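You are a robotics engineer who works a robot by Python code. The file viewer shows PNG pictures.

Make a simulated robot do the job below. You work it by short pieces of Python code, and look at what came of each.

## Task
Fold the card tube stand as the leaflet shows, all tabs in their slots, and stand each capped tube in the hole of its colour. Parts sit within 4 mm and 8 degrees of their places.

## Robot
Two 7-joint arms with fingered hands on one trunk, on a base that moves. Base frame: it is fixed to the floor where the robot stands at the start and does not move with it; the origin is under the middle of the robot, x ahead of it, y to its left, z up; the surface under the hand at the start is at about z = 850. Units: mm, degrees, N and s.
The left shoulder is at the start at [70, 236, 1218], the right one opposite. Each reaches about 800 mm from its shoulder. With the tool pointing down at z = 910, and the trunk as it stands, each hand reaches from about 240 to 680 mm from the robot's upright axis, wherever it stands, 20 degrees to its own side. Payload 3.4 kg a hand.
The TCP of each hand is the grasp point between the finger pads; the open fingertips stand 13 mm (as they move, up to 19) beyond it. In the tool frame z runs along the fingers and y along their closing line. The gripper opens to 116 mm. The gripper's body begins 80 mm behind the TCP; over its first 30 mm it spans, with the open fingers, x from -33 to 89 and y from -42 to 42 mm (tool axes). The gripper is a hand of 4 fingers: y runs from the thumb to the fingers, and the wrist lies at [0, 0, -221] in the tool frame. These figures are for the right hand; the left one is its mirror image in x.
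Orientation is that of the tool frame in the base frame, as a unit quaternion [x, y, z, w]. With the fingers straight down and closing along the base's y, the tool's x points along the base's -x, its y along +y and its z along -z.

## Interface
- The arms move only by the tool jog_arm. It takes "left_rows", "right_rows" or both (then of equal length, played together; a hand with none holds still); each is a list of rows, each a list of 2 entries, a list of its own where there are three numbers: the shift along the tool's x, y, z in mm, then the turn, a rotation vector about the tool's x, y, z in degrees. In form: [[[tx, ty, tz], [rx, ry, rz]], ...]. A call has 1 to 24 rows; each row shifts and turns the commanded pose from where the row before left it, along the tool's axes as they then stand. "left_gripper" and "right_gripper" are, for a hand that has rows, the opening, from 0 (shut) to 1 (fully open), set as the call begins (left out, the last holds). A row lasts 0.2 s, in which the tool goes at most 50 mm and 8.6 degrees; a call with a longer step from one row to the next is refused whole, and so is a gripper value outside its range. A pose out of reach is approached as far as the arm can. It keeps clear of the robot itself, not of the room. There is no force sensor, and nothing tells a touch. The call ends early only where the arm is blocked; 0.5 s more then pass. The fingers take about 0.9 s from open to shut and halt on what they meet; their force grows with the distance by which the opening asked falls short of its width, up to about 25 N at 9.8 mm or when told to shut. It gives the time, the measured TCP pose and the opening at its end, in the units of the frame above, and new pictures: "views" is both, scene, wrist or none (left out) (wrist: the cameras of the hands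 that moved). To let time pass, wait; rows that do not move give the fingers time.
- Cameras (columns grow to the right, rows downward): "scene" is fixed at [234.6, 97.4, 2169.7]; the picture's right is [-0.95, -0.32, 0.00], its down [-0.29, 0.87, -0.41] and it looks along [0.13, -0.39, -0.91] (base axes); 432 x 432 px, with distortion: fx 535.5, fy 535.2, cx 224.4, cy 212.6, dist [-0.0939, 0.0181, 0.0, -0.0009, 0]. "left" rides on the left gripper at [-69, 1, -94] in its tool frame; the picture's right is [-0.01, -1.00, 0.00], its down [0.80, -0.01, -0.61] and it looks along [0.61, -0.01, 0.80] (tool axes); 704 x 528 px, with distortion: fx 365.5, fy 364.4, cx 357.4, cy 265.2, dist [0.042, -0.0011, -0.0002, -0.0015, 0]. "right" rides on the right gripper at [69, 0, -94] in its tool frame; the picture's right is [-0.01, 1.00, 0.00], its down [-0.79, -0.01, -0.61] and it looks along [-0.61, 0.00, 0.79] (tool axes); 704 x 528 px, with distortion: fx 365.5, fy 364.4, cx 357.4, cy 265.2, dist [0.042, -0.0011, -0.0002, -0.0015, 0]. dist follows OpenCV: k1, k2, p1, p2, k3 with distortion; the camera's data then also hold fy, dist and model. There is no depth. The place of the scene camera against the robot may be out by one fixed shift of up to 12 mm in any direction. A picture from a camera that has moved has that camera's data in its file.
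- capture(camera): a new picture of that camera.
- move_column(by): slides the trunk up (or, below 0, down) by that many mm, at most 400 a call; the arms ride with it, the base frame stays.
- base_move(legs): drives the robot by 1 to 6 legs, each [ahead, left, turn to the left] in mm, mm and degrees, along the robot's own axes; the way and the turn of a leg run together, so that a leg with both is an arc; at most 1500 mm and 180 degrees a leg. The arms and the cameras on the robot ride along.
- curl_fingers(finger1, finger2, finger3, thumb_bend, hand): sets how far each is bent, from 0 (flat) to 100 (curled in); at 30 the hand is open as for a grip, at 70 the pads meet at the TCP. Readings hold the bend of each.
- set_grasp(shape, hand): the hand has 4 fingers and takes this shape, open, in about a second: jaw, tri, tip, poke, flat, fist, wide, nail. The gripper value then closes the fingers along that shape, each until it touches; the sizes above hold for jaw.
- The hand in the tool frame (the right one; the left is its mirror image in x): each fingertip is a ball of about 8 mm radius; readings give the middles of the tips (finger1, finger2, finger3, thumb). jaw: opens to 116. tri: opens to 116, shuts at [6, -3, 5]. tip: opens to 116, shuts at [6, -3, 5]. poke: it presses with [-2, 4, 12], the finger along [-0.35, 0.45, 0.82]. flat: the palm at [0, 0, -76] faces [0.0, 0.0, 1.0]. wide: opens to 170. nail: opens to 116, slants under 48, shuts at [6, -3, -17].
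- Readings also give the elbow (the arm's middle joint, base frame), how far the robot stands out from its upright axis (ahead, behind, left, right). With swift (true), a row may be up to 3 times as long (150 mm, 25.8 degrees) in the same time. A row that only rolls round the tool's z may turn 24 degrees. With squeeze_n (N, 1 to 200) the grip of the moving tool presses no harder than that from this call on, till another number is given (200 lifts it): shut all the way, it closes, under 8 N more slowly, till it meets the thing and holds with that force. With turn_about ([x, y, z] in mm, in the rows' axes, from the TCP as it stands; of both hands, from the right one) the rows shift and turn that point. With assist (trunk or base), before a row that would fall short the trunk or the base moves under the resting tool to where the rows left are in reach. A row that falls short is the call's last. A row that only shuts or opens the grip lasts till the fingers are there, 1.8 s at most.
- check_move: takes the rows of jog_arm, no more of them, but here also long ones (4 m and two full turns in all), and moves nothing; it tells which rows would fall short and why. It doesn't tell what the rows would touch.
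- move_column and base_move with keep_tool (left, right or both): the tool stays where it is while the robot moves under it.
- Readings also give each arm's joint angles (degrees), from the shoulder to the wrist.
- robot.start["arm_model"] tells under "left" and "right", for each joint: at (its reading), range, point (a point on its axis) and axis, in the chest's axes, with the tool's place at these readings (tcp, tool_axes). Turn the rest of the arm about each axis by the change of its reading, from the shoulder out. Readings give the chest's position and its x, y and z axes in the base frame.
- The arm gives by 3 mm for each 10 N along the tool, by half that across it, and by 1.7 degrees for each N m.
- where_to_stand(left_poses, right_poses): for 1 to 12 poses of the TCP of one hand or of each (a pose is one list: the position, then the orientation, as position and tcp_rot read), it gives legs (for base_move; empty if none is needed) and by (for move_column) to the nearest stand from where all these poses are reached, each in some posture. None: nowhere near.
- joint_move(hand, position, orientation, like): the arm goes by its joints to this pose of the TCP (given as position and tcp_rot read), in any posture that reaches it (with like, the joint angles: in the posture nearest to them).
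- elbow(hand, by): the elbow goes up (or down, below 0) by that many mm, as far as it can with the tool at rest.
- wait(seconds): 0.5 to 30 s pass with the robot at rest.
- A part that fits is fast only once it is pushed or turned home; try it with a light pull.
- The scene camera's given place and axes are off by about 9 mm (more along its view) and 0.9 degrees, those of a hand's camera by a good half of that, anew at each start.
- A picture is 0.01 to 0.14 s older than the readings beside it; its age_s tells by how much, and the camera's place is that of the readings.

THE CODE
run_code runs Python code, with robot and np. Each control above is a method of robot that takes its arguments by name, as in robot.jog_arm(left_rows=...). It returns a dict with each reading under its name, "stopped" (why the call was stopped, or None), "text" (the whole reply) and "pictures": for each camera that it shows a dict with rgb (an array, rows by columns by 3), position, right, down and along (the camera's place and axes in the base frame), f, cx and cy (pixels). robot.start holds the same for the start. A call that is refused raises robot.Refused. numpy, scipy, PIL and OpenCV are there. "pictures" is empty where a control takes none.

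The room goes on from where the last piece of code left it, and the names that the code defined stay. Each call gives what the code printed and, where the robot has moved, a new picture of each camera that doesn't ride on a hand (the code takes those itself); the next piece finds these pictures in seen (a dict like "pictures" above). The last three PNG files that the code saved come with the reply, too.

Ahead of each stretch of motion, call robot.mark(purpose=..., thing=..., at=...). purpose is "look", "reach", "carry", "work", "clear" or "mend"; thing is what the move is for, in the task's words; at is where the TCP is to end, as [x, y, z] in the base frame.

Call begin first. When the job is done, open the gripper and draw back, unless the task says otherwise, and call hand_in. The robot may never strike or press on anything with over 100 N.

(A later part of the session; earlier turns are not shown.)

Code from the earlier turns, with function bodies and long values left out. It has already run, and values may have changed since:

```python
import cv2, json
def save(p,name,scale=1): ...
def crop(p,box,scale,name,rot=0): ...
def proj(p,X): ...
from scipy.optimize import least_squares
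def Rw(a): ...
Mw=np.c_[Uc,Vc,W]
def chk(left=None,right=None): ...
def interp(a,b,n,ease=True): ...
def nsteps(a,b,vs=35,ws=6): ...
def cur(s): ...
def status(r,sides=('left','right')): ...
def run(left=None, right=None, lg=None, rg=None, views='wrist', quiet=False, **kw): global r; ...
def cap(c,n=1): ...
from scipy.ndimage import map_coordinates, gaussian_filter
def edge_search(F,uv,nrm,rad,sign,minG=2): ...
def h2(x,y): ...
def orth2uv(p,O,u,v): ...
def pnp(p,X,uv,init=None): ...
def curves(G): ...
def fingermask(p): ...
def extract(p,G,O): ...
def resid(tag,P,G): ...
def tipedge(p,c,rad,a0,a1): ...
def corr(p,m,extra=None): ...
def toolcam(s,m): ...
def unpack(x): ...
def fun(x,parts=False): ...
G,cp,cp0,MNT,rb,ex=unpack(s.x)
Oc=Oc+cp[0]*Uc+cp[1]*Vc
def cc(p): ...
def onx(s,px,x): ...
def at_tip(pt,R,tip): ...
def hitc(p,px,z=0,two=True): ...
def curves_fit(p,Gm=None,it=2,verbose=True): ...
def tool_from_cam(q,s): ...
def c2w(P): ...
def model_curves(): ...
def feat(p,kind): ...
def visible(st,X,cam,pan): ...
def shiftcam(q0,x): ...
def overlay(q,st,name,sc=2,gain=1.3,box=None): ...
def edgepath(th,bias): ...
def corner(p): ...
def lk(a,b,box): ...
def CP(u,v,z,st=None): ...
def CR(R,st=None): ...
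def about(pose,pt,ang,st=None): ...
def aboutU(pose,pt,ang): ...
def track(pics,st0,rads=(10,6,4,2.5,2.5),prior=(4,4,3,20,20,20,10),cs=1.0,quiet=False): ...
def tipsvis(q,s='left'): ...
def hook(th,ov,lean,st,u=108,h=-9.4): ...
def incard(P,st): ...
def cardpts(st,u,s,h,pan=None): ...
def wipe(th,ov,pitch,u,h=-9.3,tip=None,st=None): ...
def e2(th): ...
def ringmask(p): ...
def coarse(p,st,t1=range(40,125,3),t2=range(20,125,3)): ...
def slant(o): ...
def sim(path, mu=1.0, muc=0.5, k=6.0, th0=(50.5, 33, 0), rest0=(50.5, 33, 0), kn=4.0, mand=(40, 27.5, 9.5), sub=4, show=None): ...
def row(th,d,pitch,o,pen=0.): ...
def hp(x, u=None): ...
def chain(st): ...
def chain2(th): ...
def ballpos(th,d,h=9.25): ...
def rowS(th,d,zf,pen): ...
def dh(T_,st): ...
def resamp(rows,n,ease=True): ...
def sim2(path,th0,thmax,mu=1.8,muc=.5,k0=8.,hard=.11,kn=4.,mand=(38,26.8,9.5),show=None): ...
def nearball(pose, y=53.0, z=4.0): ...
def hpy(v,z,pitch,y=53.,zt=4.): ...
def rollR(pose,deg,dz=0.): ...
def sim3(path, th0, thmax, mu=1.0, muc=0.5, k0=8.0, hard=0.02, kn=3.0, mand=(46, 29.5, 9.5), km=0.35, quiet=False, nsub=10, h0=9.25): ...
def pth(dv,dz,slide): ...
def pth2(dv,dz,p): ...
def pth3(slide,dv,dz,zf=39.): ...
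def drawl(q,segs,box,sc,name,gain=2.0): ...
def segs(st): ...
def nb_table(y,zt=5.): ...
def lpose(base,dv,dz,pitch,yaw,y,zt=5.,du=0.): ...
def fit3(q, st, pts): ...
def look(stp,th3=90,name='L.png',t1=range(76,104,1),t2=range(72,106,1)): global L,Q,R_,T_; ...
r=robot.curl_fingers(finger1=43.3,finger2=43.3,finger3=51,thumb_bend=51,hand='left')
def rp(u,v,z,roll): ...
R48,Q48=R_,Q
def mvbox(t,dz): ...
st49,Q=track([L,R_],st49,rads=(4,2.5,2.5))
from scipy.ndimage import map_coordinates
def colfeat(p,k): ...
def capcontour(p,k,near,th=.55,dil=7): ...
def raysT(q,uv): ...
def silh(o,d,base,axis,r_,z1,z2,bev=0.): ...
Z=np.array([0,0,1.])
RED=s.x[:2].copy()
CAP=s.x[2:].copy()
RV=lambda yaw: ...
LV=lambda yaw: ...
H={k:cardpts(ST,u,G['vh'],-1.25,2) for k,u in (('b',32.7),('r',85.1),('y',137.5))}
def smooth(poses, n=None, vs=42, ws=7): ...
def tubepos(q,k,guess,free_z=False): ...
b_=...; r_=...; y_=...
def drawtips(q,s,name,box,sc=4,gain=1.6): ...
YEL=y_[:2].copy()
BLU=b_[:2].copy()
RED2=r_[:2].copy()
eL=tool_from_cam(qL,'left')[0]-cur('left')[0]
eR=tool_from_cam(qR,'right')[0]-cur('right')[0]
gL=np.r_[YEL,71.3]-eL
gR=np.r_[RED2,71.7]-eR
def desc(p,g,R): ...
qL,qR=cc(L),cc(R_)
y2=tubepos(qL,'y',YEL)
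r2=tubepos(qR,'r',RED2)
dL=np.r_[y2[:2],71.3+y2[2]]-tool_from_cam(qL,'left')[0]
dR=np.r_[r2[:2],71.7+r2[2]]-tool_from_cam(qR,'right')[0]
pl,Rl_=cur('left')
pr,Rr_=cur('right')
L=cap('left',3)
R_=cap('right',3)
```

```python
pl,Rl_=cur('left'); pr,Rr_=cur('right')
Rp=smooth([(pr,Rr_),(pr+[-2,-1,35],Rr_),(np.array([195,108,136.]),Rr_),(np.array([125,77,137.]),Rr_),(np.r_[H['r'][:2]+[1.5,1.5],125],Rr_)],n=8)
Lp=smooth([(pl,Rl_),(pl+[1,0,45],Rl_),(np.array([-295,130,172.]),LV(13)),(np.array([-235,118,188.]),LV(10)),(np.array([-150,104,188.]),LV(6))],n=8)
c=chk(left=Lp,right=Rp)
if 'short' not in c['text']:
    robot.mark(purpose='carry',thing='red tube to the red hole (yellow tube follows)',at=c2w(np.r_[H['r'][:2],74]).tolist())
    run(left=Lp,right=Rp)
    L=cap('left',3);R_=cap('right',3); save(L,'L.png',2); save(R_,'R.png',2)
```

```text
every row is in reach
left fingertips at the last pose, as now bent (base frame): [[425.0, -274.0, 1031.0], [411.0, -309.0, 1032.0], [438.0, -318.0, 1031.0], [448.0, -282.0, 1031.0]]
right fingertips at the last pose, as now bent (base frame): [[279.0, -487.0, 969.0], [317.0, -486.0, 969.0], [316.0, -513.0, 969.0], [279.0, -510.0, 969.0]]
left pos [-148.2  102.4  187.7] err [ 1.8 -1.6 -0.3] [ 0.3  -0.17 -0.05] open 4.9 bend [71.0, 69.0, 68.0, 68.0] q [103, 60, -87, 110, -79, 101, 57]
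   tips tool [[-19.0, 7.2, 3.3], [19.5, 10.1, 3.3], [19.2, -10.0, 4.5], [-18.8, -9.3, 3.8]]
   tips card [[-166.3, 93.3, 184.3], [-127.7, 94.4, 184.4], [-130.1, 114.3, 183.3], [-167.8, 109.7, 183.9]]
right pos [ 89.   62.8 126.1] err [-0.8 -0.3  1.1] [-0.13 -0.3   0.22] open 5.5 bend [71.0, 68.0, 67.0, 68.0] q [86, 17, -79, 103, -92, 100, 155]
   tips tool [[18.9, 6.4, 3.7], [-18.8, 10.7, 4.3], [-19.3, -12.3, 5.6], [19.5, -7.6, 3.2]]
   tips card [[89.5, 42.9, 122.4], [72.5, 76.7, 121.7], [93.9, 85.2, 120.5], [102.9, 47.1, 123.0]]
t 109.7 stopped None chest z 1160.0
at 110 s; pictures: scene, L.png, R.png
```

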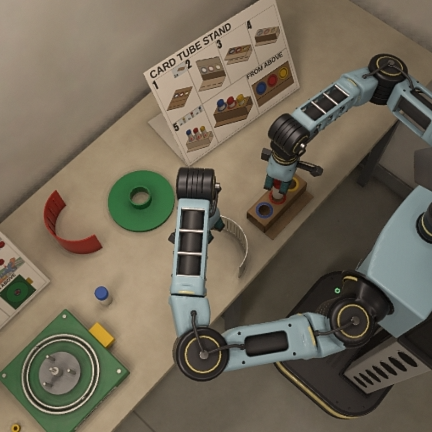

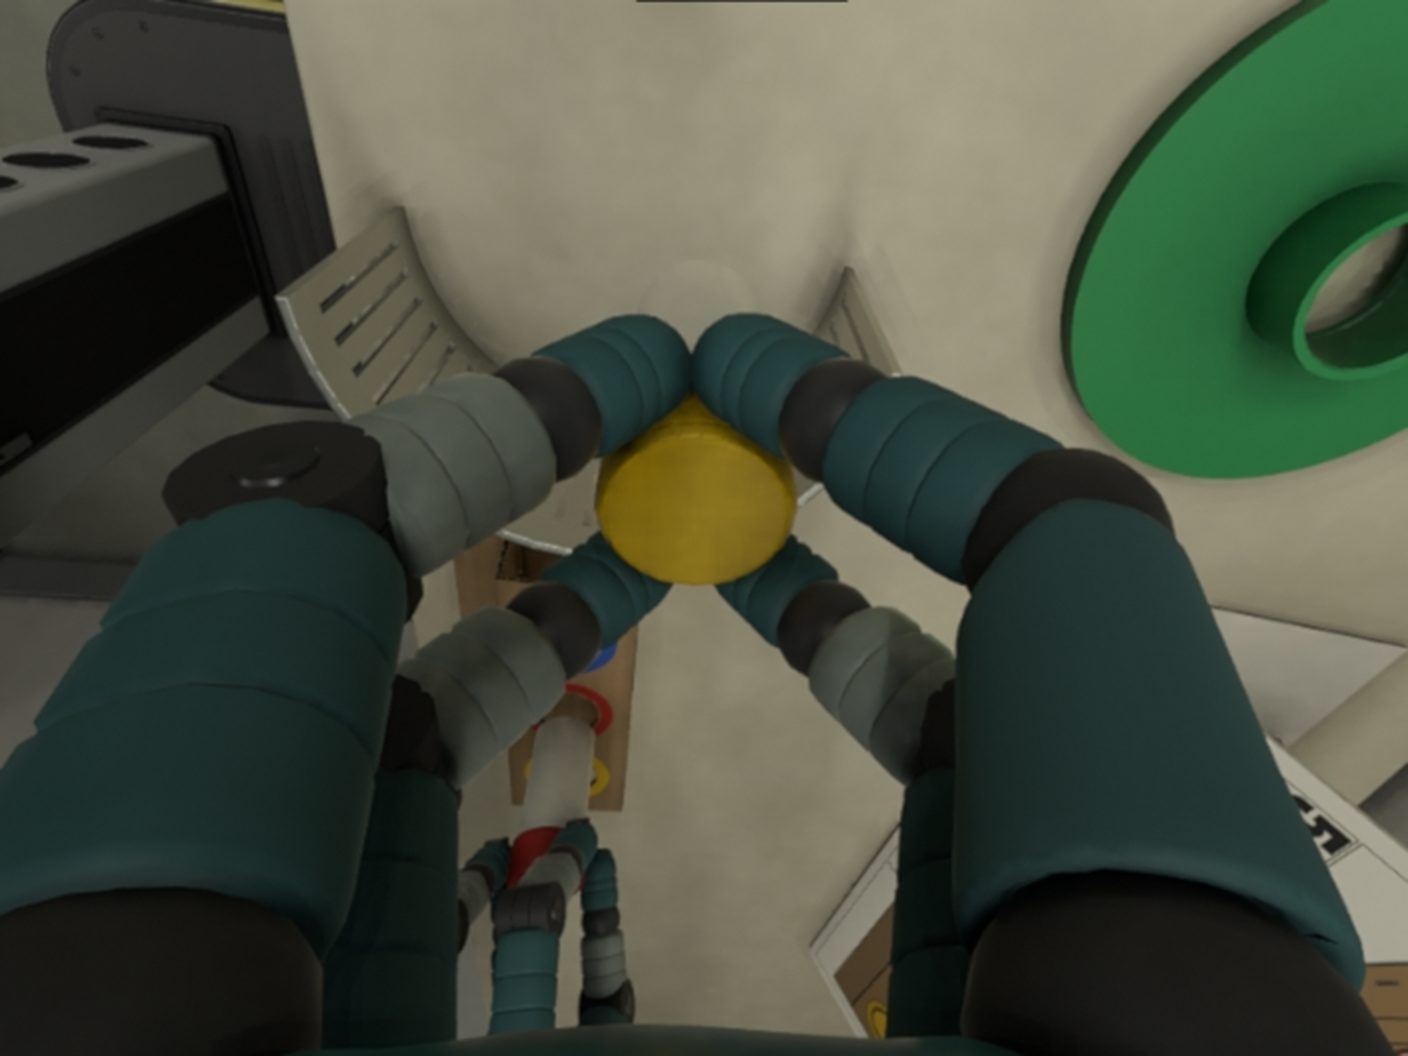

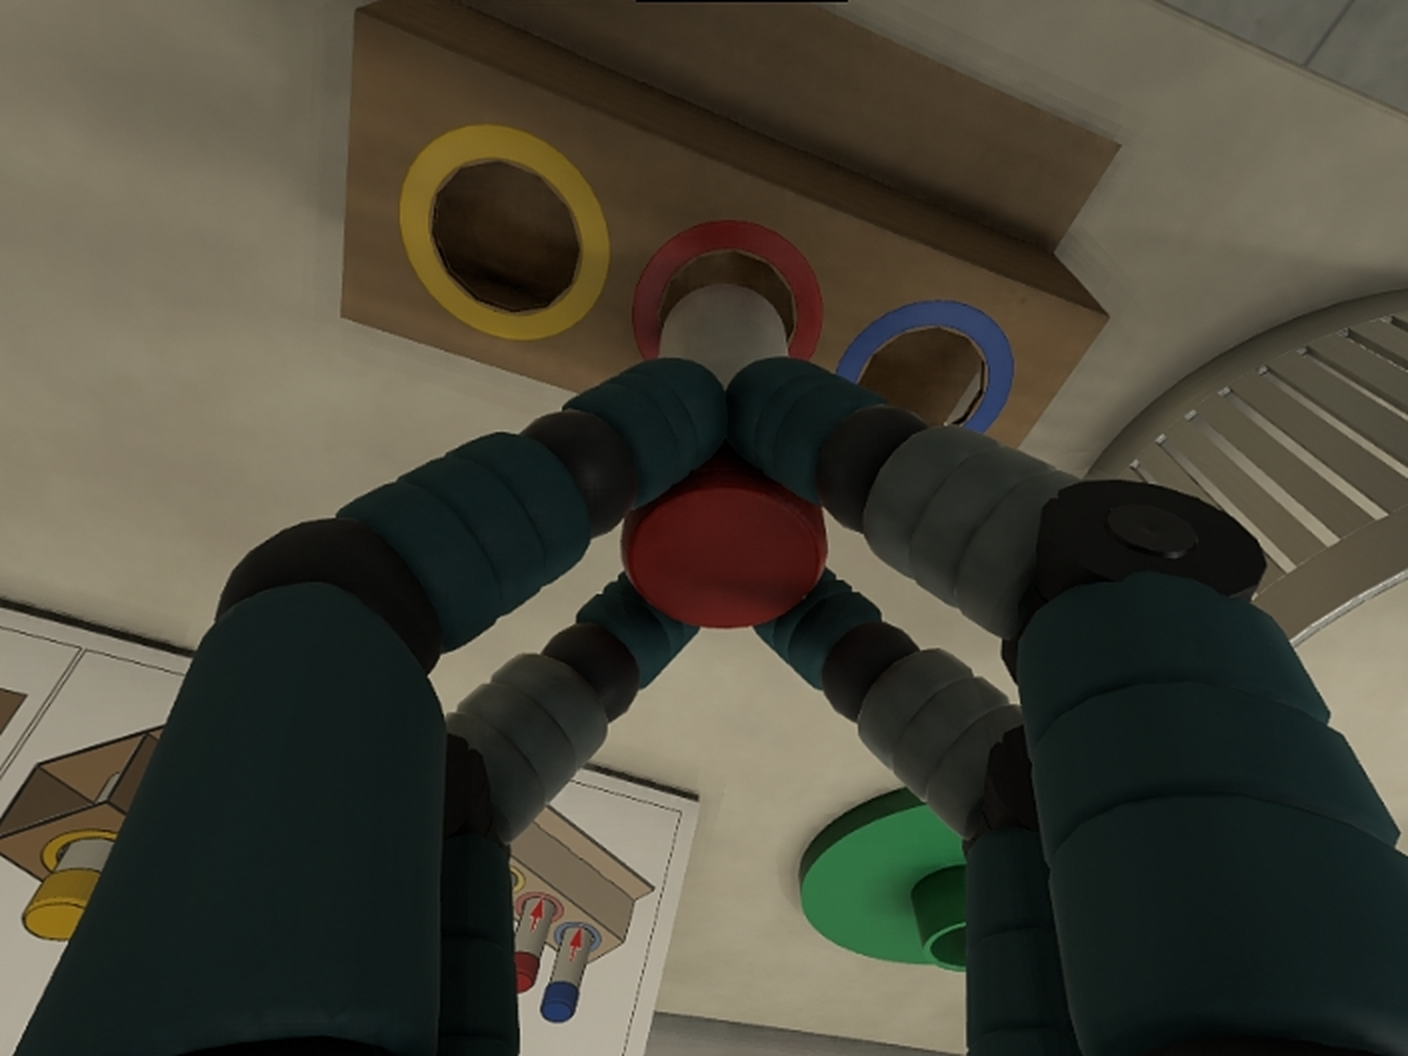

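```python
def bodyedge(q,base,axis,rb,rad=4,hmax=45):
    # edge points of the body's outline (foot arc and sides), away from the fingers
    cam=Mw.T@(q['position']-Oc); w=cam-base; w=w-axis*(w@axis); D=np.linalg.norm(w); w/=D; e=np.cross(axis,w); a0=np.arccos(rb/D)
    A=np.linspace(-a0,a0,41); rad_=lambda a: np.cos(a)[...,None]*w+np.sin(a)[...,None]*e
    hs=np.arange(3,hmax,2.)
    P=np.r_[base+rb*rad_(np.array(-a0))+hs[::-1,None]*axis,base+rb*rad_(A),base+rb*rad_(np.array(a0))+hs[:,None]*axis]
    uv=proj(q,c2w(P)); t=np.gradient(uv,axis=0); n=np.c_[-t[:,1],t[:,0]]; n/=np.linalg.norm(n,axis=1,keepdims=True)
    c=proj(q,c2w(base+axis*25)); n*=np.sign(((uv-c)*n).sum(1))[:,None]
    a=gaussian_filter(q['rgb'].astype(float),(.6,.6,0)); FM=cv2.dilate((((a[...,1]-a[...,0])>2)&(a[...,1]-a[...,2]>-8)).astype(np.uint8),np.ones((9,9)))>0; out=[]
    for p_,n_ in zip(uv,n):
        ts=np.arange(-rad,rad+.01,.25); X=p_+ts[:,None]*n_
        if FM[X[:,1].round().astype(int),X[:,0].round().astype(int)].any(): continue
        V=np.stack([map_coordinates(a[...,j],X[:,::-1].T,order=1) for j in range(3)],1); g=np.gradient(V[:,2])*-1+0*V[:,0]; g=np.linalg.norm(np.gradient(V,axis=0),axis=1)
        j=np.argmax(g)
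        if 1<j<len(ts)-2 and g[j]>.8:
            k=slice(max(j-3,0),j+4); out.append(p_+n_*(ts[k]@g[k]**2/(g[k]**2).sum()))
    return np.array(out)
q0=Q48[1]; b0_=np.r_[tubepos(q0,'r',RED)]
e=bodyedge(q0,b0_,Z,13.7,hmax=50); o,d=raysT(q0,e)
s=least_squares(lambda x:silh(o,d,b0_+[x[1],0,0],Z,x[0],x[2],60),[13.7,0,0],loss='soft_l1',f_scale=.2); print('body r, du, z0',s.x.round(2),len(e),s.fun.std()); RB=s.x[0]
def inhand(q,k,side,name=None):
    p,R=tool_from_cam(q,side); x=np.r_[p+R@[0,0,71.5],0,0]
    oc,dc=raysT(q,capcontour(q,k,proj(q,c2w(p)))); keep=np.abs(silh(oc,dc,x[:3],Z,*CAP,2.))<3.5; dc=dc[keep]
    axf=lambda x: np.r_[x[3:5],1]/np.linalg.norm(np.r_[x[3:5],1]); z0=x[2]
    for rad in (7,4,3):
        e=bodyedge(q,x[:3],axf(x),RB,rad); ob,db=raysT(q,e)
        s=least_squares(lambda x:np.r_[silh(oc,dc,x[:3],axf(x),*CAP,2.),silh(ob,db,x[:3],axf(x),RB,0,60),(x[2]-z0)*.5],x,loss='cauchy',f_scale=.25); x=s.x
    print(k,'foot',x[:3].round(2),'tilt deg',np.degrees(x[3:]).round(1),'n',len(dc),len(e),'inl',(np.abs(s.fun)<.4).sum(),'in tool',((x[:3]-p)@R).round(1))
    return x,e
ST=st49.copy(); ST[5]=89.5
st50,Q=track([R_],ST,prior=(2,2,1,1,1,1),cs=1.); st50,Q=track([R_],st50,rads=(3,2.5),prior=(2,2,1,1,1,1))
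xr,e=inhand(Q[0],'r','right'); hr=cardpts(st50,85.1,G['vh'],-1.25,2); print('hole',hr.round(2),'foot to hole',(hr-xr[:3]).round(2))
a=np.linspace(0,2*np.pi,70); circ=lambda c,r_: c+r_*np.c_[np.cos(a),np.sin(a),0*a]
drawl(Q[0],[(circ(xr[:3],RB),(0,255,0)),(circ(hr,G['Rr']),(0,255,255)),(circ(hr,15.5),(255,255,0)),(circ(cardpts(st50,137.5,G['vh'],-1.25,2),15.5),(255,255,0))],(190,50,430,220),6,'a.png',2.2);
```

```text
r [224.31 119.38   2.03] 234 0.26
body r, du, z0 [13.76  0.28  1.71] 89 0.463535890559688
state [ 2.9 -0.3 -0.6 89.5 91.4 89.5] sd [0.9 1.  0.2 0.2 0.3 1. ] n 154 inl 145 cams [[0.1, 0.1, -0.8, -0.0, 0.2, -0.0]]
state [ 2.9 -0.4 -0.6 89.5 91.5 89.5] sd [0.9 1.  0.2 0.2 0.3 1. ] n 154 inl 143 cams [[0.0, 0.0, -0.8, -0.1, 0.2, -0.0]]
r foot [88.84 62.39 55.75] tilt deg [0.2 1.6] n 88 47 inl 128 in tool [ 1.4  0.2 70. ]
hole [87.99 61.32 44.08] foot to hole [ -0.85  -1.07 -11.67]
at 110 s; pictures: a.png
```

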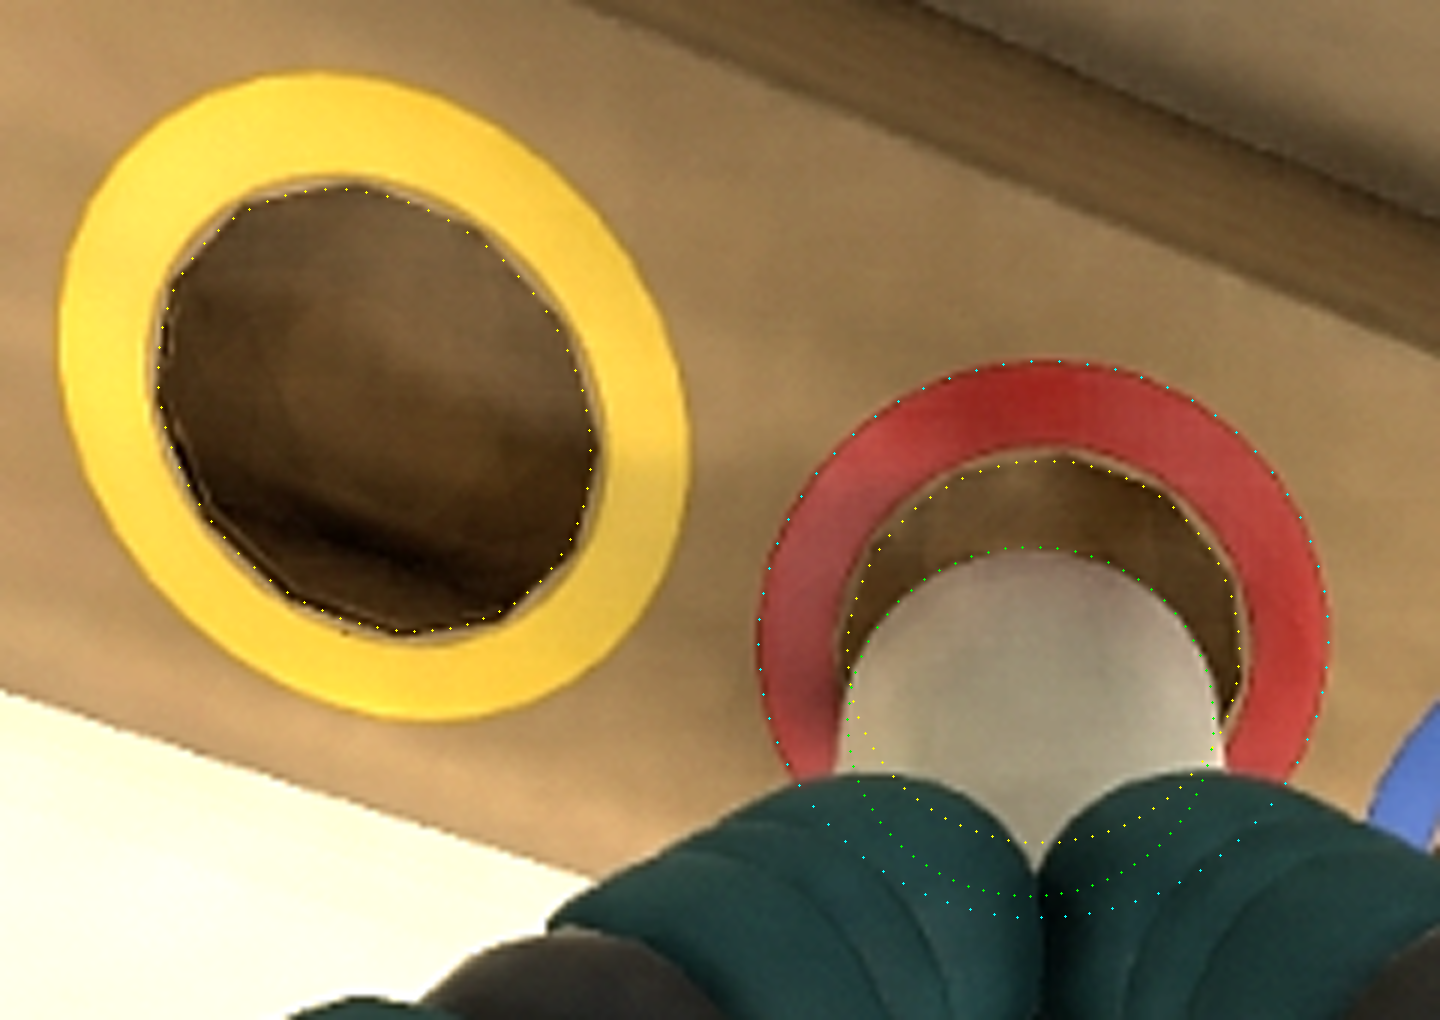

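```python
HU={'b':32.7,'r':85.1,'y':137.5}
def gap(side,k):
    global ST,Qh,xh,Ph
    Ph=cap(side,3); st,Qh=track([Ph],ST,prior=(2,2,1,.5,.5,.5),quiet=True); st,Qh=track([Ph],st,rads=(3,2.5),prior=(2,2,1,.5,.5,.5))
    xh,e=inhand(Qh[0],k,side); h=cardpts(st,HU[k],G['vh'],-1.25,2); g=h-xh[:3]; print('hole',h.round(2),'foot to hole',g.round(2)); return g,xh,st
pr,Rr_=cur('right'); g=hr-xr[:3]
run(right=[(pr+[g[0],g[1],-5],Rr_),(pr+[g[0],g[1],-8.5],Rr_)])
g,x_,st=gap('right','r')
if np.hypot(*g[:2])<1.3:
    pr,Rr_=cur('right'); dz=x_[2]-2.5
    run(right=[(pr+[g[0]*a-x_[3]*z*.8,g[1]*a-x_[4]*z*.8,-z],Rr_) for a,z in ((.8,3),(1,10),(1,24),(1,dz-6),(1,dz-.5))])
    R_=cap('right',3); L=cap('left',3); save(R_,'R.png',2); save(L,'L.png',2)
else: save(Ph,'R.png',2)
```

```text
right pos [ 88.5  61.9 116.6] err [-0.4 -0.2  0.1] [-0.13 -0.3   0.22] open 5.5 bend [71.0, 68.0, 67.0, 68.0] q [85, 17, -80, 103, -93, 99, 155]
   tips tool [[18.9, 6.4, 3.7], [-18.8, 10.7, 4.3], [-19.3, -12.3, 5.6], [19.5, -7.6, 3.2]]
   tips card [[89.1, 41.9, 112.9], [72.0, 75.8, 112.2], [93.4, 84.2, 111.0], [102.4, 46.2, 113.5]]
t 110.5 stopped None chest z 1160.0
state [ 3.2 -1.5 -0.6 89.5 91.5 88.9] sd [0.9 1.  0.2 0.1 0.2 0.5] n 150 inl 142 cams [[0.0, 0.1, -0.6, -0.0, 0.2, -0.0]]
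r foot [87.57 60.07 46.58] tilt deg [0.4 1.5] n 90 47 inl 128 in tool [ 1.4  0.2 69.9]
hole [88.27 60.21 44.09] foot to hole [ 0.7   0.14 -2.49]
right pos [89.5 60.4 72.8] err [ 0.  -0.9 -0.1] [-0.02 -0.26  0.22] open 5.6 bend [71.0, 68.0, 68.0, 68.0] q [81, 18, -84, 104, -98, 95, 155]
   tips tool [[18.9, 6.4, 3.7], [-18.8, 10.7, 4.3], [-18.8, -11.2, 5.3], [19.5, -7.6, 3.2]]
   tips card [[90.0, 40.5, 69.1], [73.0, 74.4, 68.4], [93.5, 81.9, 67.5], [103.4, 44.7, 69.7]]
t 112.0 stopped None chest z 1160.1
at 112 s; pictures: scene, R.png, L.png
```

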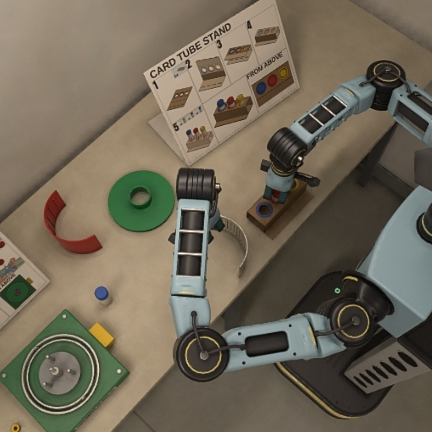

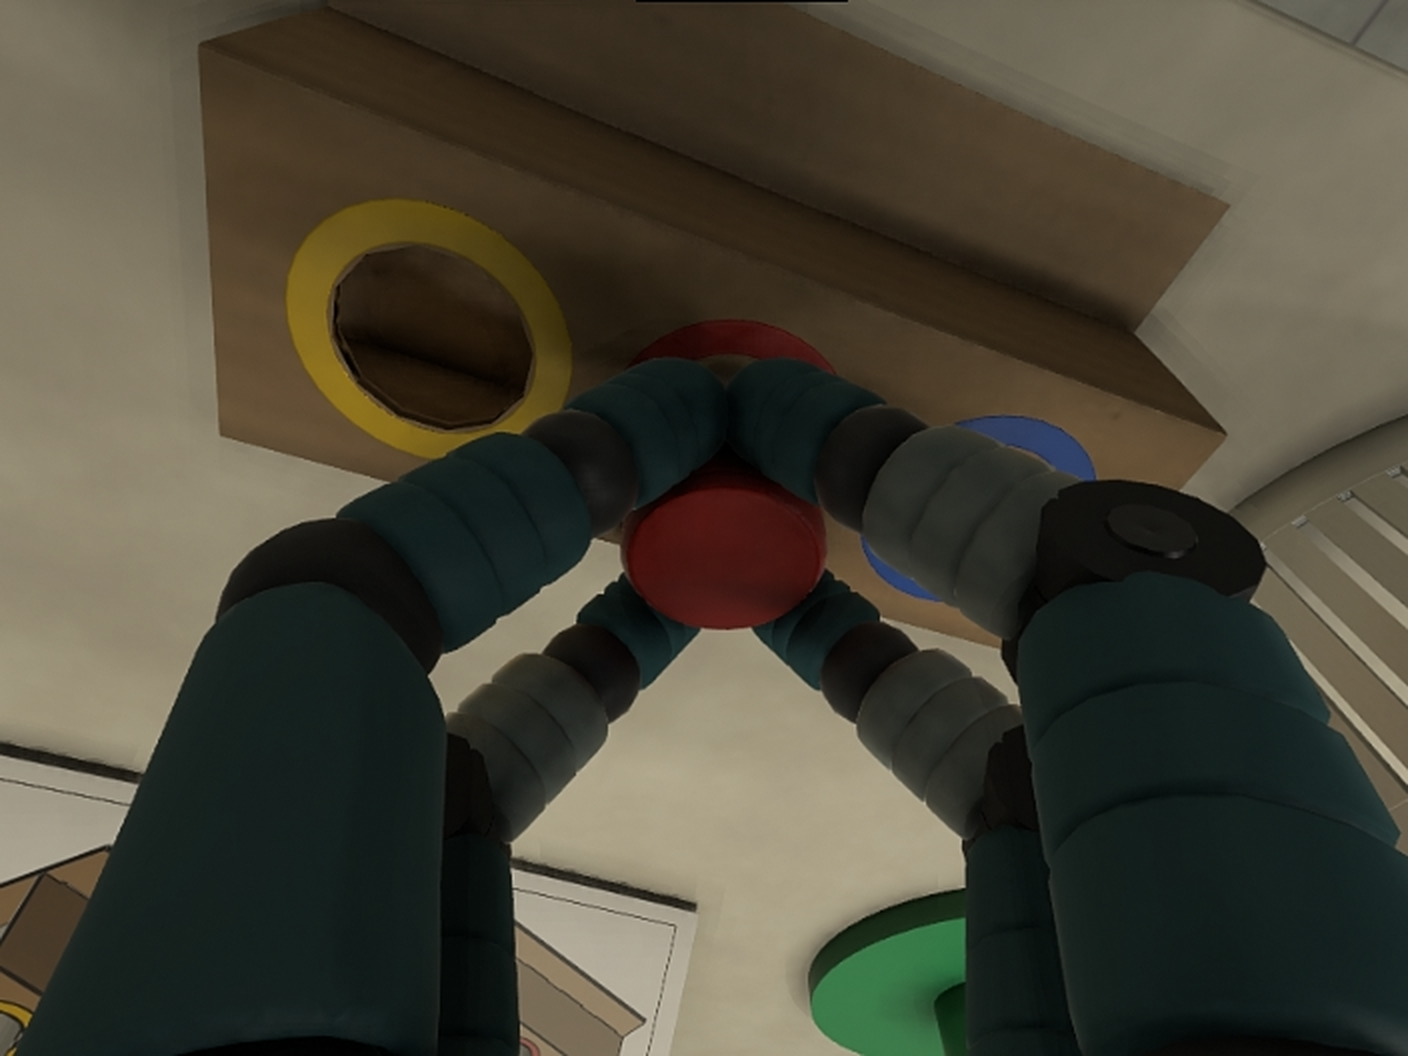

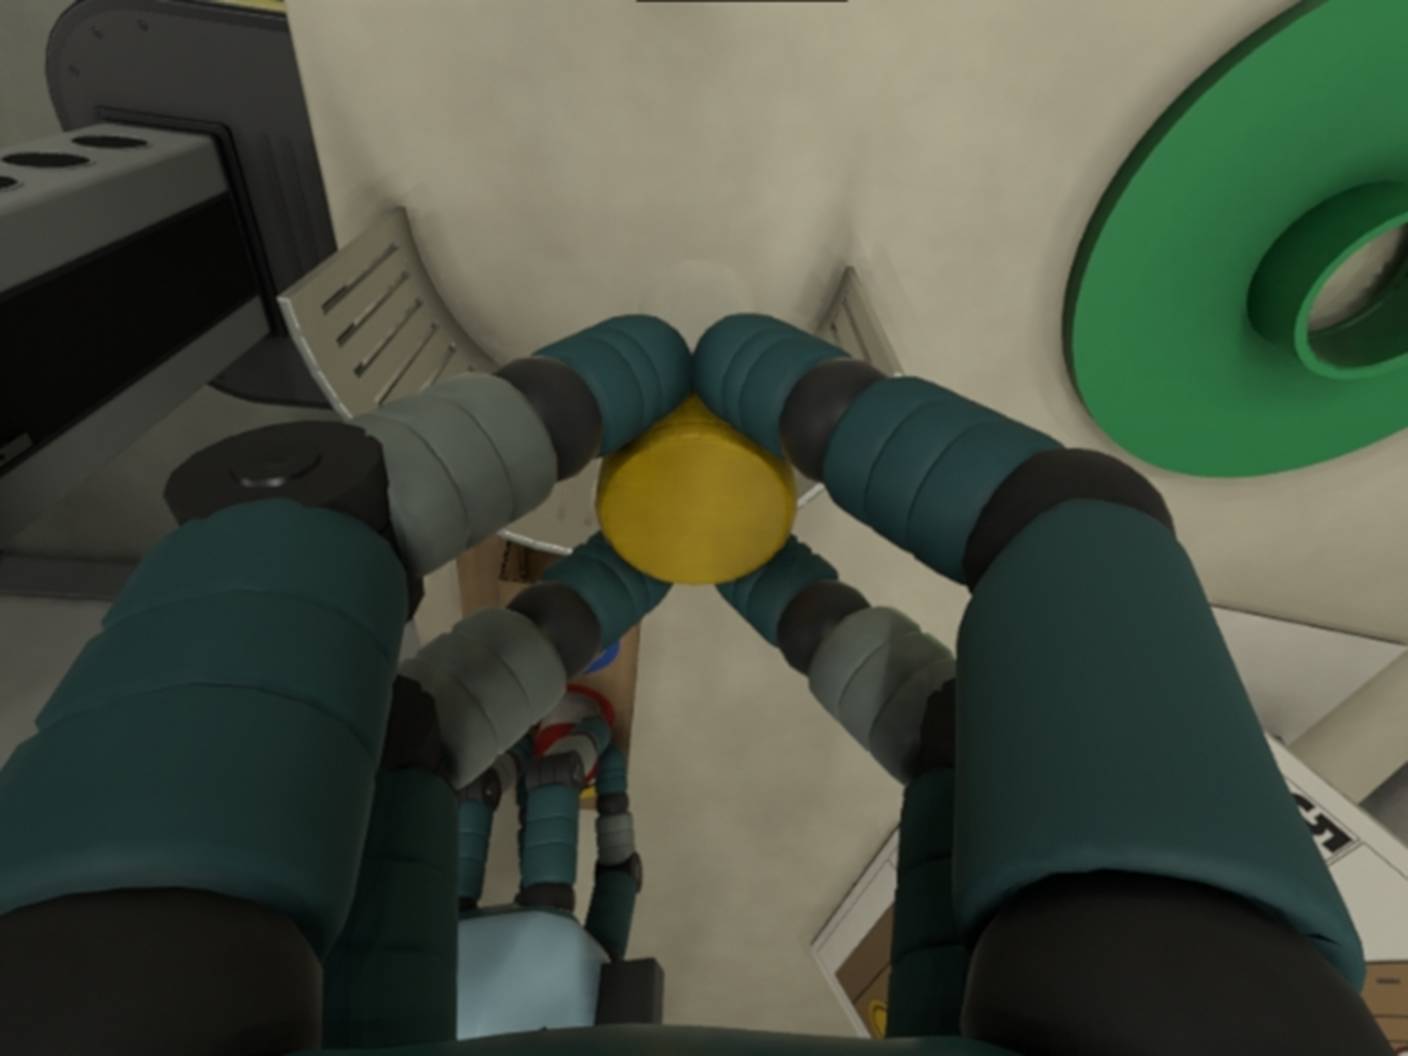

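```python
pl,Rl_=cur('left'); pr,Rr_=cur('right')
H={k:cardpts(st50,HU[k],G['vh'],-1.25,2) for k in HU}
Rp=[(pr,Rr_),(pr+[0,0,3],Rr_)]+smooth([(pr+[0,0,3],Rr_),(pr+[2,0,45],Rr_),(np.array([150,52,150.]),RV(36)),(np.array([330,15,170.]),RV(72))],n=9)
Lp=[(pl,Rl_)]*3+smooth([(pl,Rl_),(np.array([-40,86,186.]),LV(4)),(np.array([85,67,170.]),LV(1)),(np.array([133,62,150.]),LV(0)),(np.r_[H['y'][:2]+[0,1],124],LV(0))],n=9)
Rp+= [Rp[-1]]*(len(Lp)-len(Rp))
for a_,b_ in zip(Lp,Rp): print(a_[0].round(0),b_[0].round(0))
c=chk(left=Lp,right=Rp)
if 'short' not in c['text']:
    robot.mark(purpose='carry',thing='yellow tube to the yellow hole (right hand draws back)',at=c2w(np.r_[H['y'][:2],73]).tolist())
    run(left=Lp,right=Rp,rg=110/170)
    g,x_,st=gap('left','y'); R_=cap('right',3); save(R_,'R.png',2)
    hy=cardpts(st,HU['y'],G['vh'],-1.25,2)
    drawl(Qh[0],[(circ(x_[:3],RB),(0,255,0)),(circ(hy,G['Rr']),(0,255,255)),(circ(hy,15.5),(255,255,0))],(200,20,500,300),4,'a.png',1.6);
```

```text
[-150.  104.  188.] [89. 61. 73.]
[-150.  104.  188.] [89. 61. 76.]
[-150.  104.  188.] [ 90.  61. 106.]
[-127.  100.  188.] [101.  60. 131.]
[-88.  94. 187.] [132.  55. 145.]
[-49.  87. 186.] [164.  49. 153.]
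[-10.  81. 184.] [197.  43. 159.]
[ 30.  75. 180.] [232.  36. 164.]
[ 68.  69. 173.] [270.  28. 168.]
[108.  64. 164.] [311.  19. 170.]
[136.  62. 143.] [330.  15. 170.]
[140.  62. 124.] [330.  15. 170.]
every row is in reach
left fingertips at the last pose, as now bent (base frame): [[277.0, -525.0, 968.0], [260.0, -559.0, 969.0], [279.0, -567.0, 968.0], [292.0, -531.0, 969.0]]
right fingertips at the last pose, as now bent (base frame): [[141.0, -711.0, 1015.0], [163.0, -680.0, 1015.0], [180.0, -694.0, 1014.0], [152.0, -721.0, 1016.0]]
left pos [138.4  62.2 122.3] err [-2.   0.5 -1.7] [ 0.19 -0.13 -0.21] open 4.0 bend [71.0, 69.0, 68.0, 69.0] q [98, 10, -91, 97, -83, 89, 85]
   tips tool [[-18.9, 7.1, 3.8], [19.5, 10.1, 3.3], [19.2, -10.0, 4.5], [-18.5, -8.2, 4.1]]
   tips card [[119.5, 55.2, 118.4], [157.9, 52.1, 119.0], [157.7, 72.2, 117.9], [120.0, 70.5, 118.2]]
right pos [327.2  11.5 167.6] err [-2.8 -3.5 -2.4] [-0.25  0.23 -0.03] open 109.6 bend [32.0, 32.0, 32.0, 33.0] q [86, 70, -68, 133, -78, 104, 83]
   tips tool [[18.5, 63.9, 5.1], [-18.5, 63.0, 4.6], [-18.9, -62.4, 4.3], [17.9, -63.5, 4.3]]
   tips card [[325.0, -55.0, 162.8], [290.1, -42.7, 163.4], [328.5, 76.7, 163.0], [363.8, 66.3, 162.9]]
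t 116.6 stopped None chest z 1158.9
state [ 3.  -0.5 -0.7 89.6 90.6 89.5] sd [1.  1.  0.2 0.3 0.4 0.5] n 73 inl 62 cams [[0.0, 0.0, -0.4, -0.0, -0.0, 0.0]]
y foot [138.75  61.93  52.79] tilt deg [0.1 1.2] n 97 37 inl 125 in tool [-0.2  0.3 70.2]
hole [140.48  60.61  44.51] foot to hole [ 1.73 -1.32 -8.28]
at 117 s; pictures: scene, R.png, a.png
```

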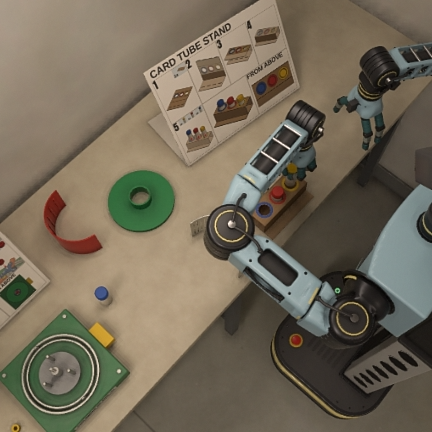

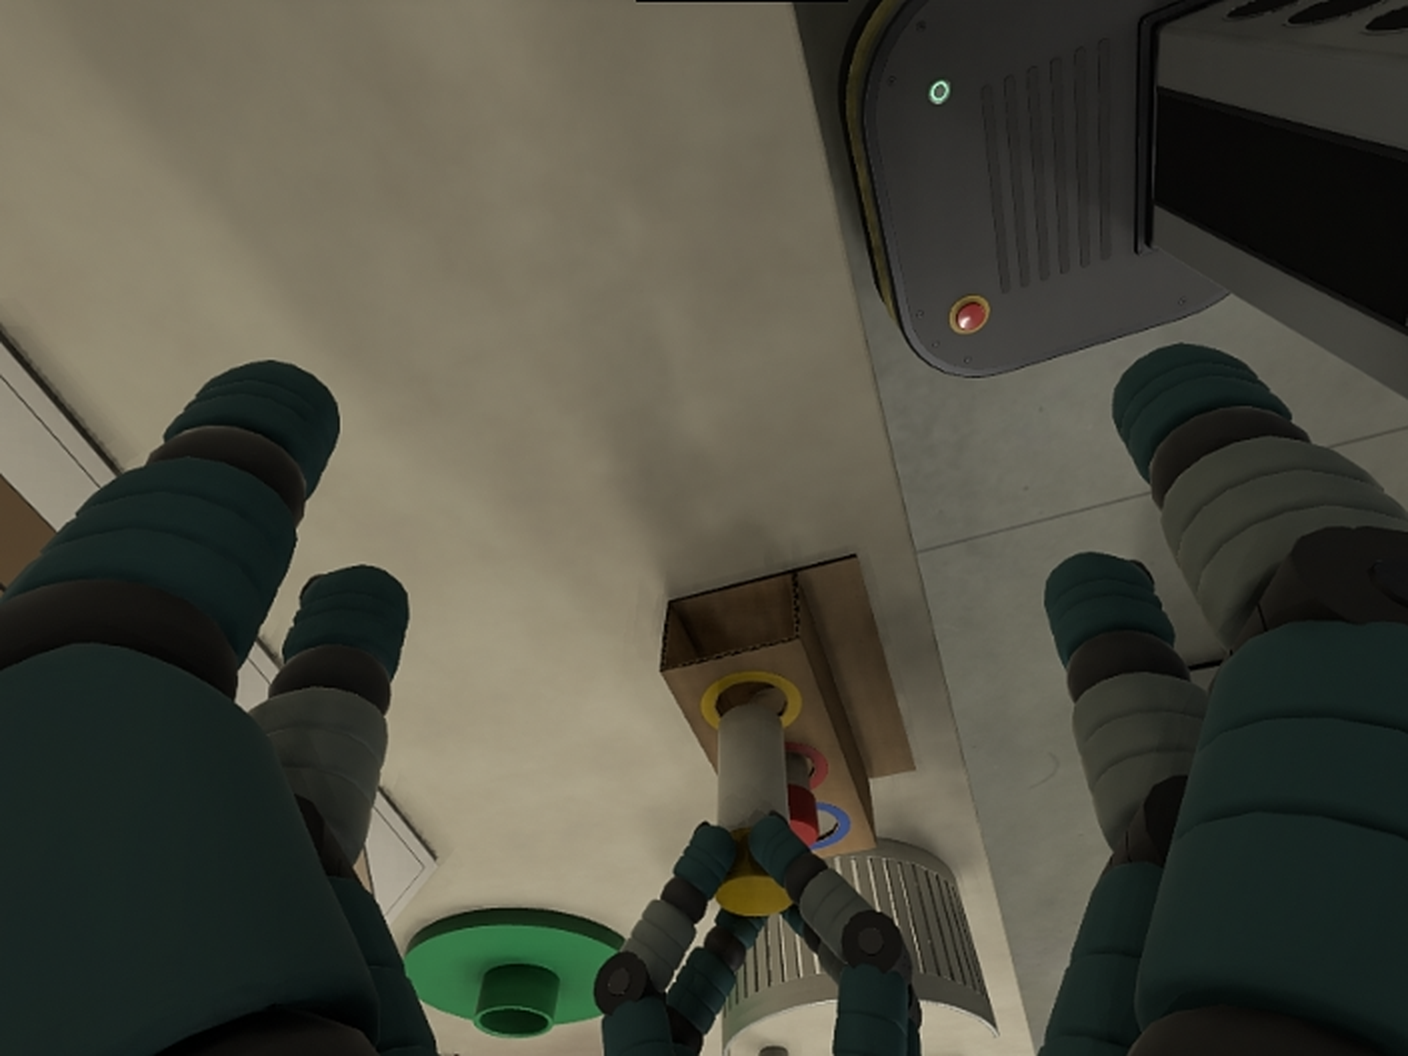

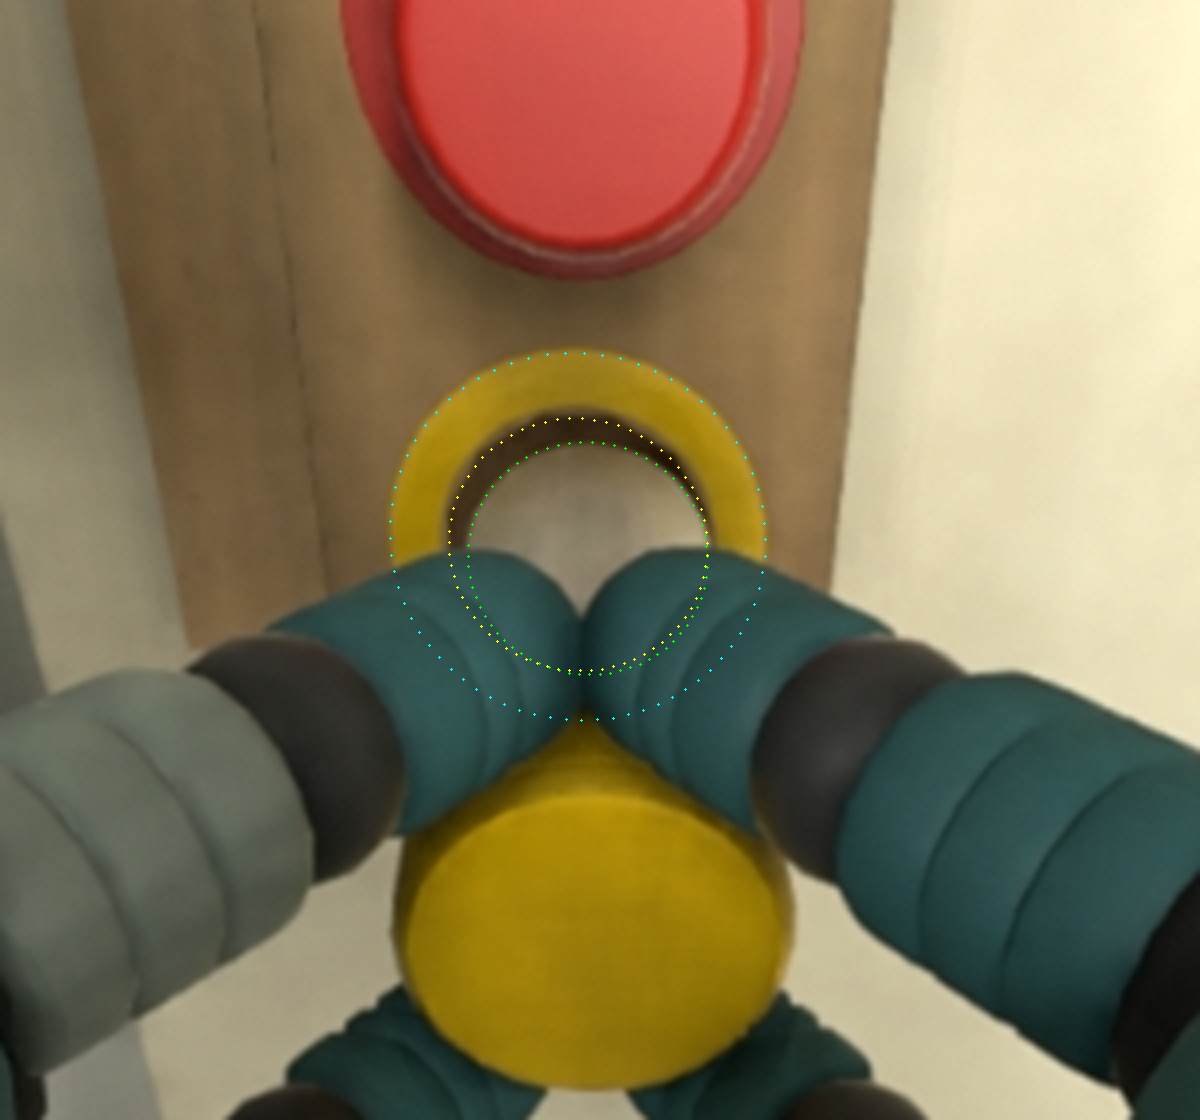

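```python
def insert(side,k,g,tol=1.2):
    p,R=cur(side); dz=-g[2]-2.6
    run(**{side:[(p+[g[0]*.9,g[1]*.9,-dz*.6],R),(p+[g[0]*.9,g[1]*.9,-dz],R)]})
    g,x_,st=gap(side,k)
    if np.hypot(*g[:2])>tol: return g,False
    p,R=cur(side); dz=x_[2]-2.5
    run(**{side:[(p+[g[0]*a-x_[3]*z*.8,g[1]*a-x_[4]*z*.8,-z],R) for a,z in ((.8,3),(1,10),(1,24),(1,dz-6),(1,dz-.4))]})
    return g,True
g,ok=insert('left','y',g+[-.3,0,0]); print(ok)
L=cap('left',3);R_=cap('right',3); save(L,'L.png',2); crop(R_,(300,250,480,470),5,'a.png')
```

```text
left pos [140.   59.3 119. ] err [-1.7 -1.3  0.7] [ 0.19 -0.13 -0.21] open 4.0 bend [71.0, 69.0, 68.0, 69.0] q [98, 10, -92, 97, -83, 88, 86]
   tips tool [[-18.9, 7.1, 3.8], [19.5, 10.1, 3.3], [19.2, -10.0, 4.5], [-18.5, -8.2, 4.1]]
   tips card [[121.1, 52.3, 115.1], [159.5, 49.2, 115.7], [159.2, 69.3, 114.6], [121.5, 67.6, 114.9]]
t 117.5 stopped None chest z 1158.9
state [ 3.4 -0.  -0.7 89.7 90.3 89.5] sd [1.  1.  0.2 0.3 0.4 0.5] n 71 inl 61 cams [[-0.0, -0.0, -0.3, -0.0, -0.1, 0.0]]
y foot [140.18  60.14  48.04] tilt deg [0.1 1.2] n 98 37 inl 125 in tool [-0.1  0.3 70.2]
hole [140.92  61.02  44.58] foot to hole [ 0.74  0.88 -3.46]
left pos [140.9  59.3  74.4] err [-1.5 -1.5  1.2] [ 0.25 -0.03 -0.21] open 4.0 bend [71.0, 69.0, 68.0, 69.0] q [95, 10, -97, 97, -86, 84, 86]
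   tips tool [[-18.9, 7.1, 3.8], [19.5, 10.1, 3.3], [19.2, -10.0, 4.5], [-18.5, -8.2, 4.1]]
   tips card [[122.0, 52.3, 70.6], [160.4, 49.1, 71.1], [160.1, 69.2, 70.0], [122.4, 67.6, 70.3]]
t 119.0 stopped None chest z 1157.8
True
at 119 s; pictures: scene, L.png, a.png
```

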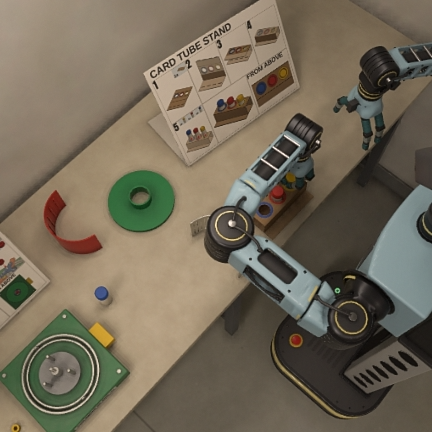

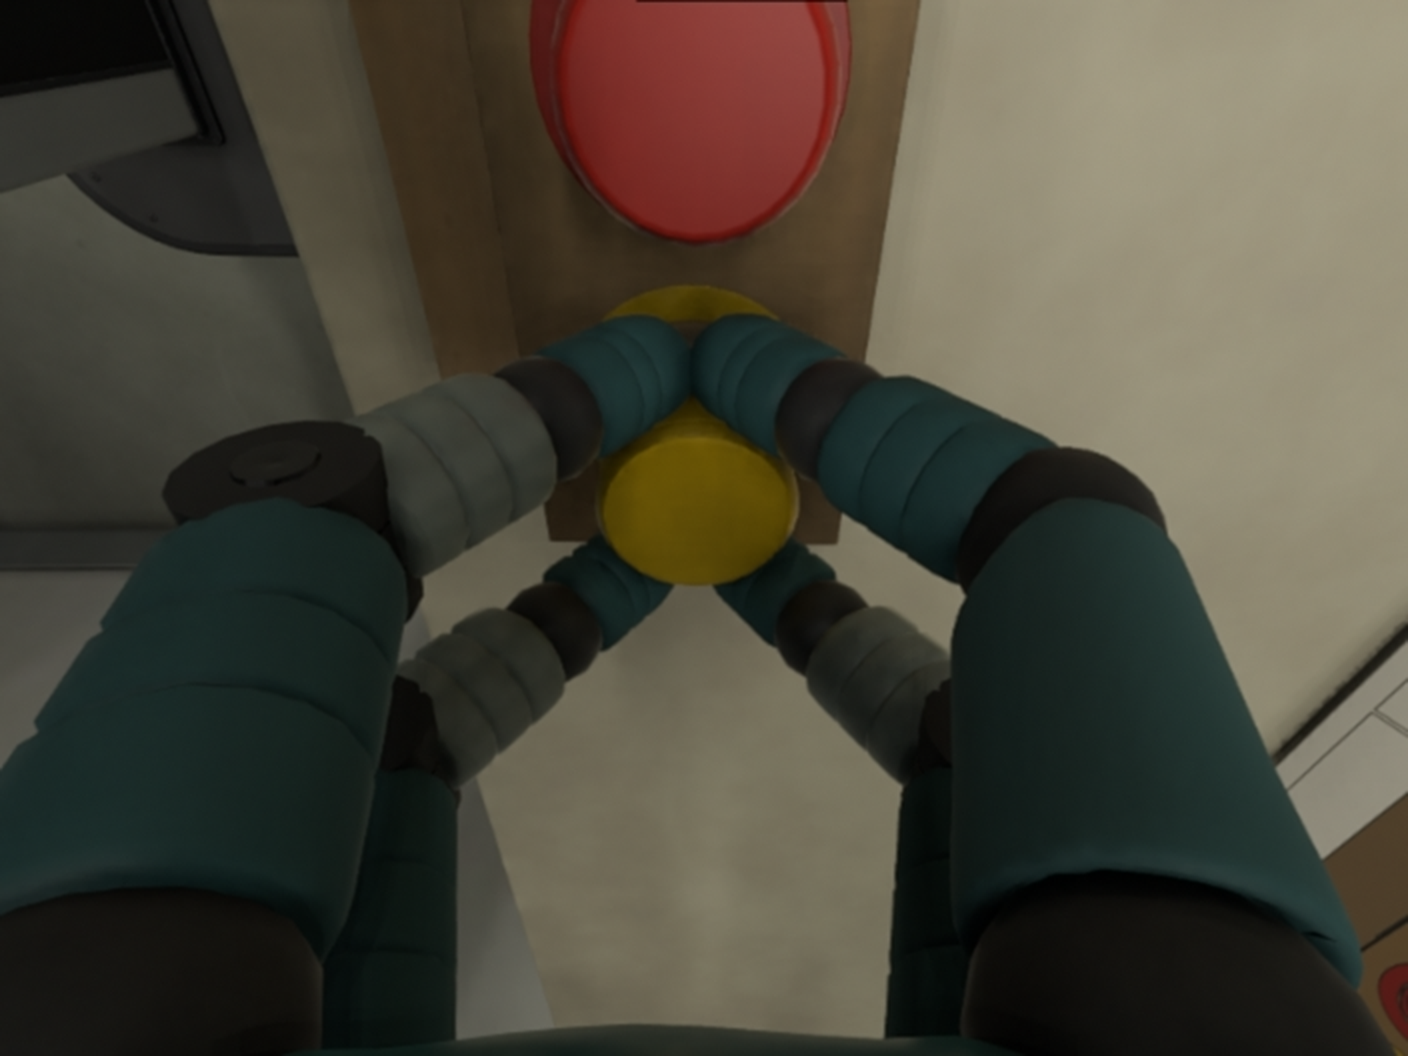

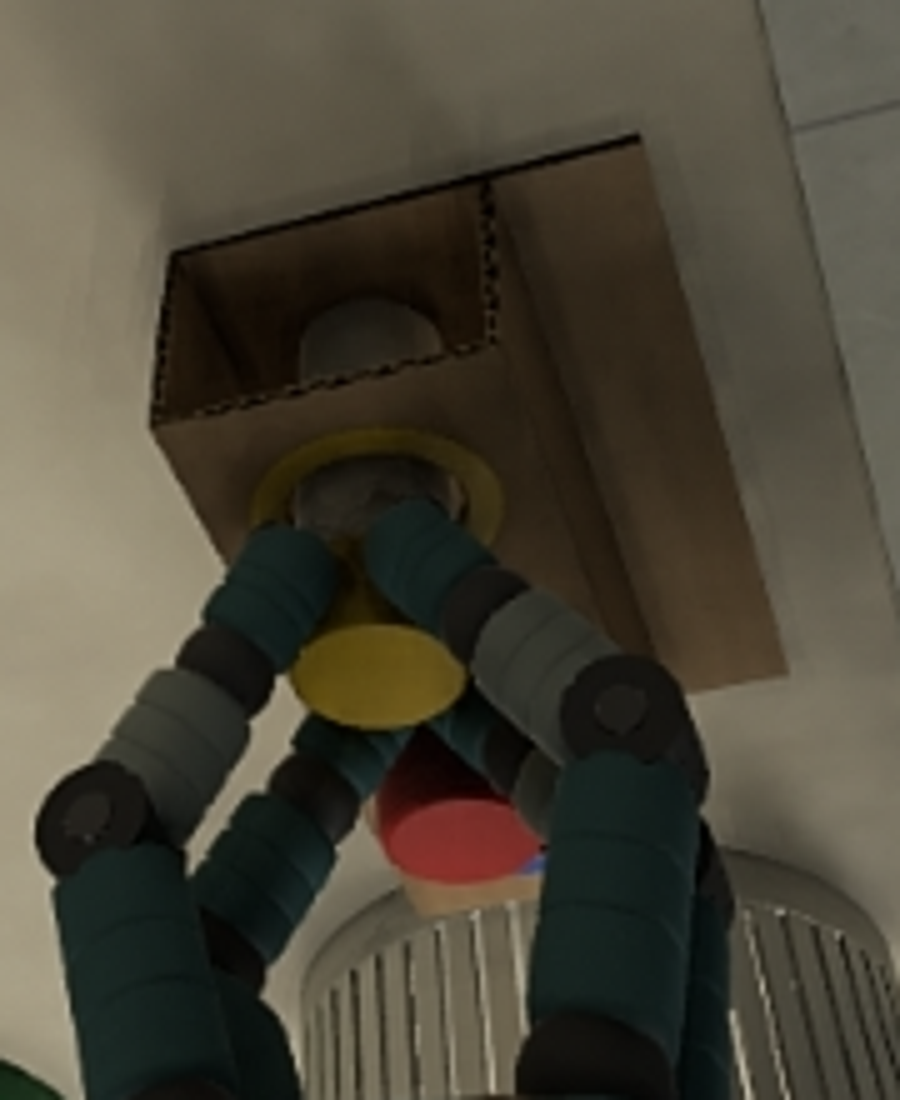

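```python
pl,Rl_=cur('left')
Lp=[(pl+[0,0,-0.6],Rl_),(pl+[0,0,2],Rl_)]+smooth([(pl+[0,0,2],Rl_),(pl+[-1,0,36],Rl_),(np.array([105,68,130.]),LV(1)),(np.array([-130,130,134.]),LV(10)),(np.array([-340,188,126.]),LV(18)),(np.r_[BLU+[1.5,-1],106],LV(20))],vs=44)
c=chk(left=Lp); print(len(Lp))
if 'short' not in c['text']:
    robot.mark(purpose='reach',thing='blue tube',at=c2w(np.r_[BLU,71]).tolist())
    run(left=Lp,lg=44/116)
    L=cap('left',3); qL=cc(L); b_=tubepos(qL,'b',BLU); pt=tool_from_cam(qL,'left')[0]; print('off',(np.r_[b_[:2],71.3+b_[2]]-pt).round(1)); save(L,'L.png',2)
```

```text
every row is in reach
left fingertips at the last pose, as now bent (base frame): [[611.0, -90.0, 950.0], [606.0, -128.0, 950.0], [627.0, -129.0, 949.0], [626.0, -91.0, 950.0]]
17
left pos [-394.9  200.2  105.3] err [ 0.2 -1.6 -0.7] [ 0.36 -0.03 -0.29] open 44.0 bend [55.0, 55.0, 55.0, 55.0] q [94, 60, -93, 60, -88, 91, 19]
   tips tool [[-19.1, 29.6, 4.8], [18.7, 31.3, 4.9], [19.0, -30.5, 4.2], [-19.2, -30.2, 4.4]]
   tips card [[-402.8, 165.9, 100.3], [-366.7, 177.1, 100.3], [-387.3, 235.4, 101.3], [-423.1, 222.2, 101.0]]
t 124.5 stopped None chest z 1160.0
b [-3.9656e+02  2.0257e+02  1.8000e-01] 237 0.08
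off [ -2.5   1.3 -34.5]
at 125 s; pictures: scene, L.png
```

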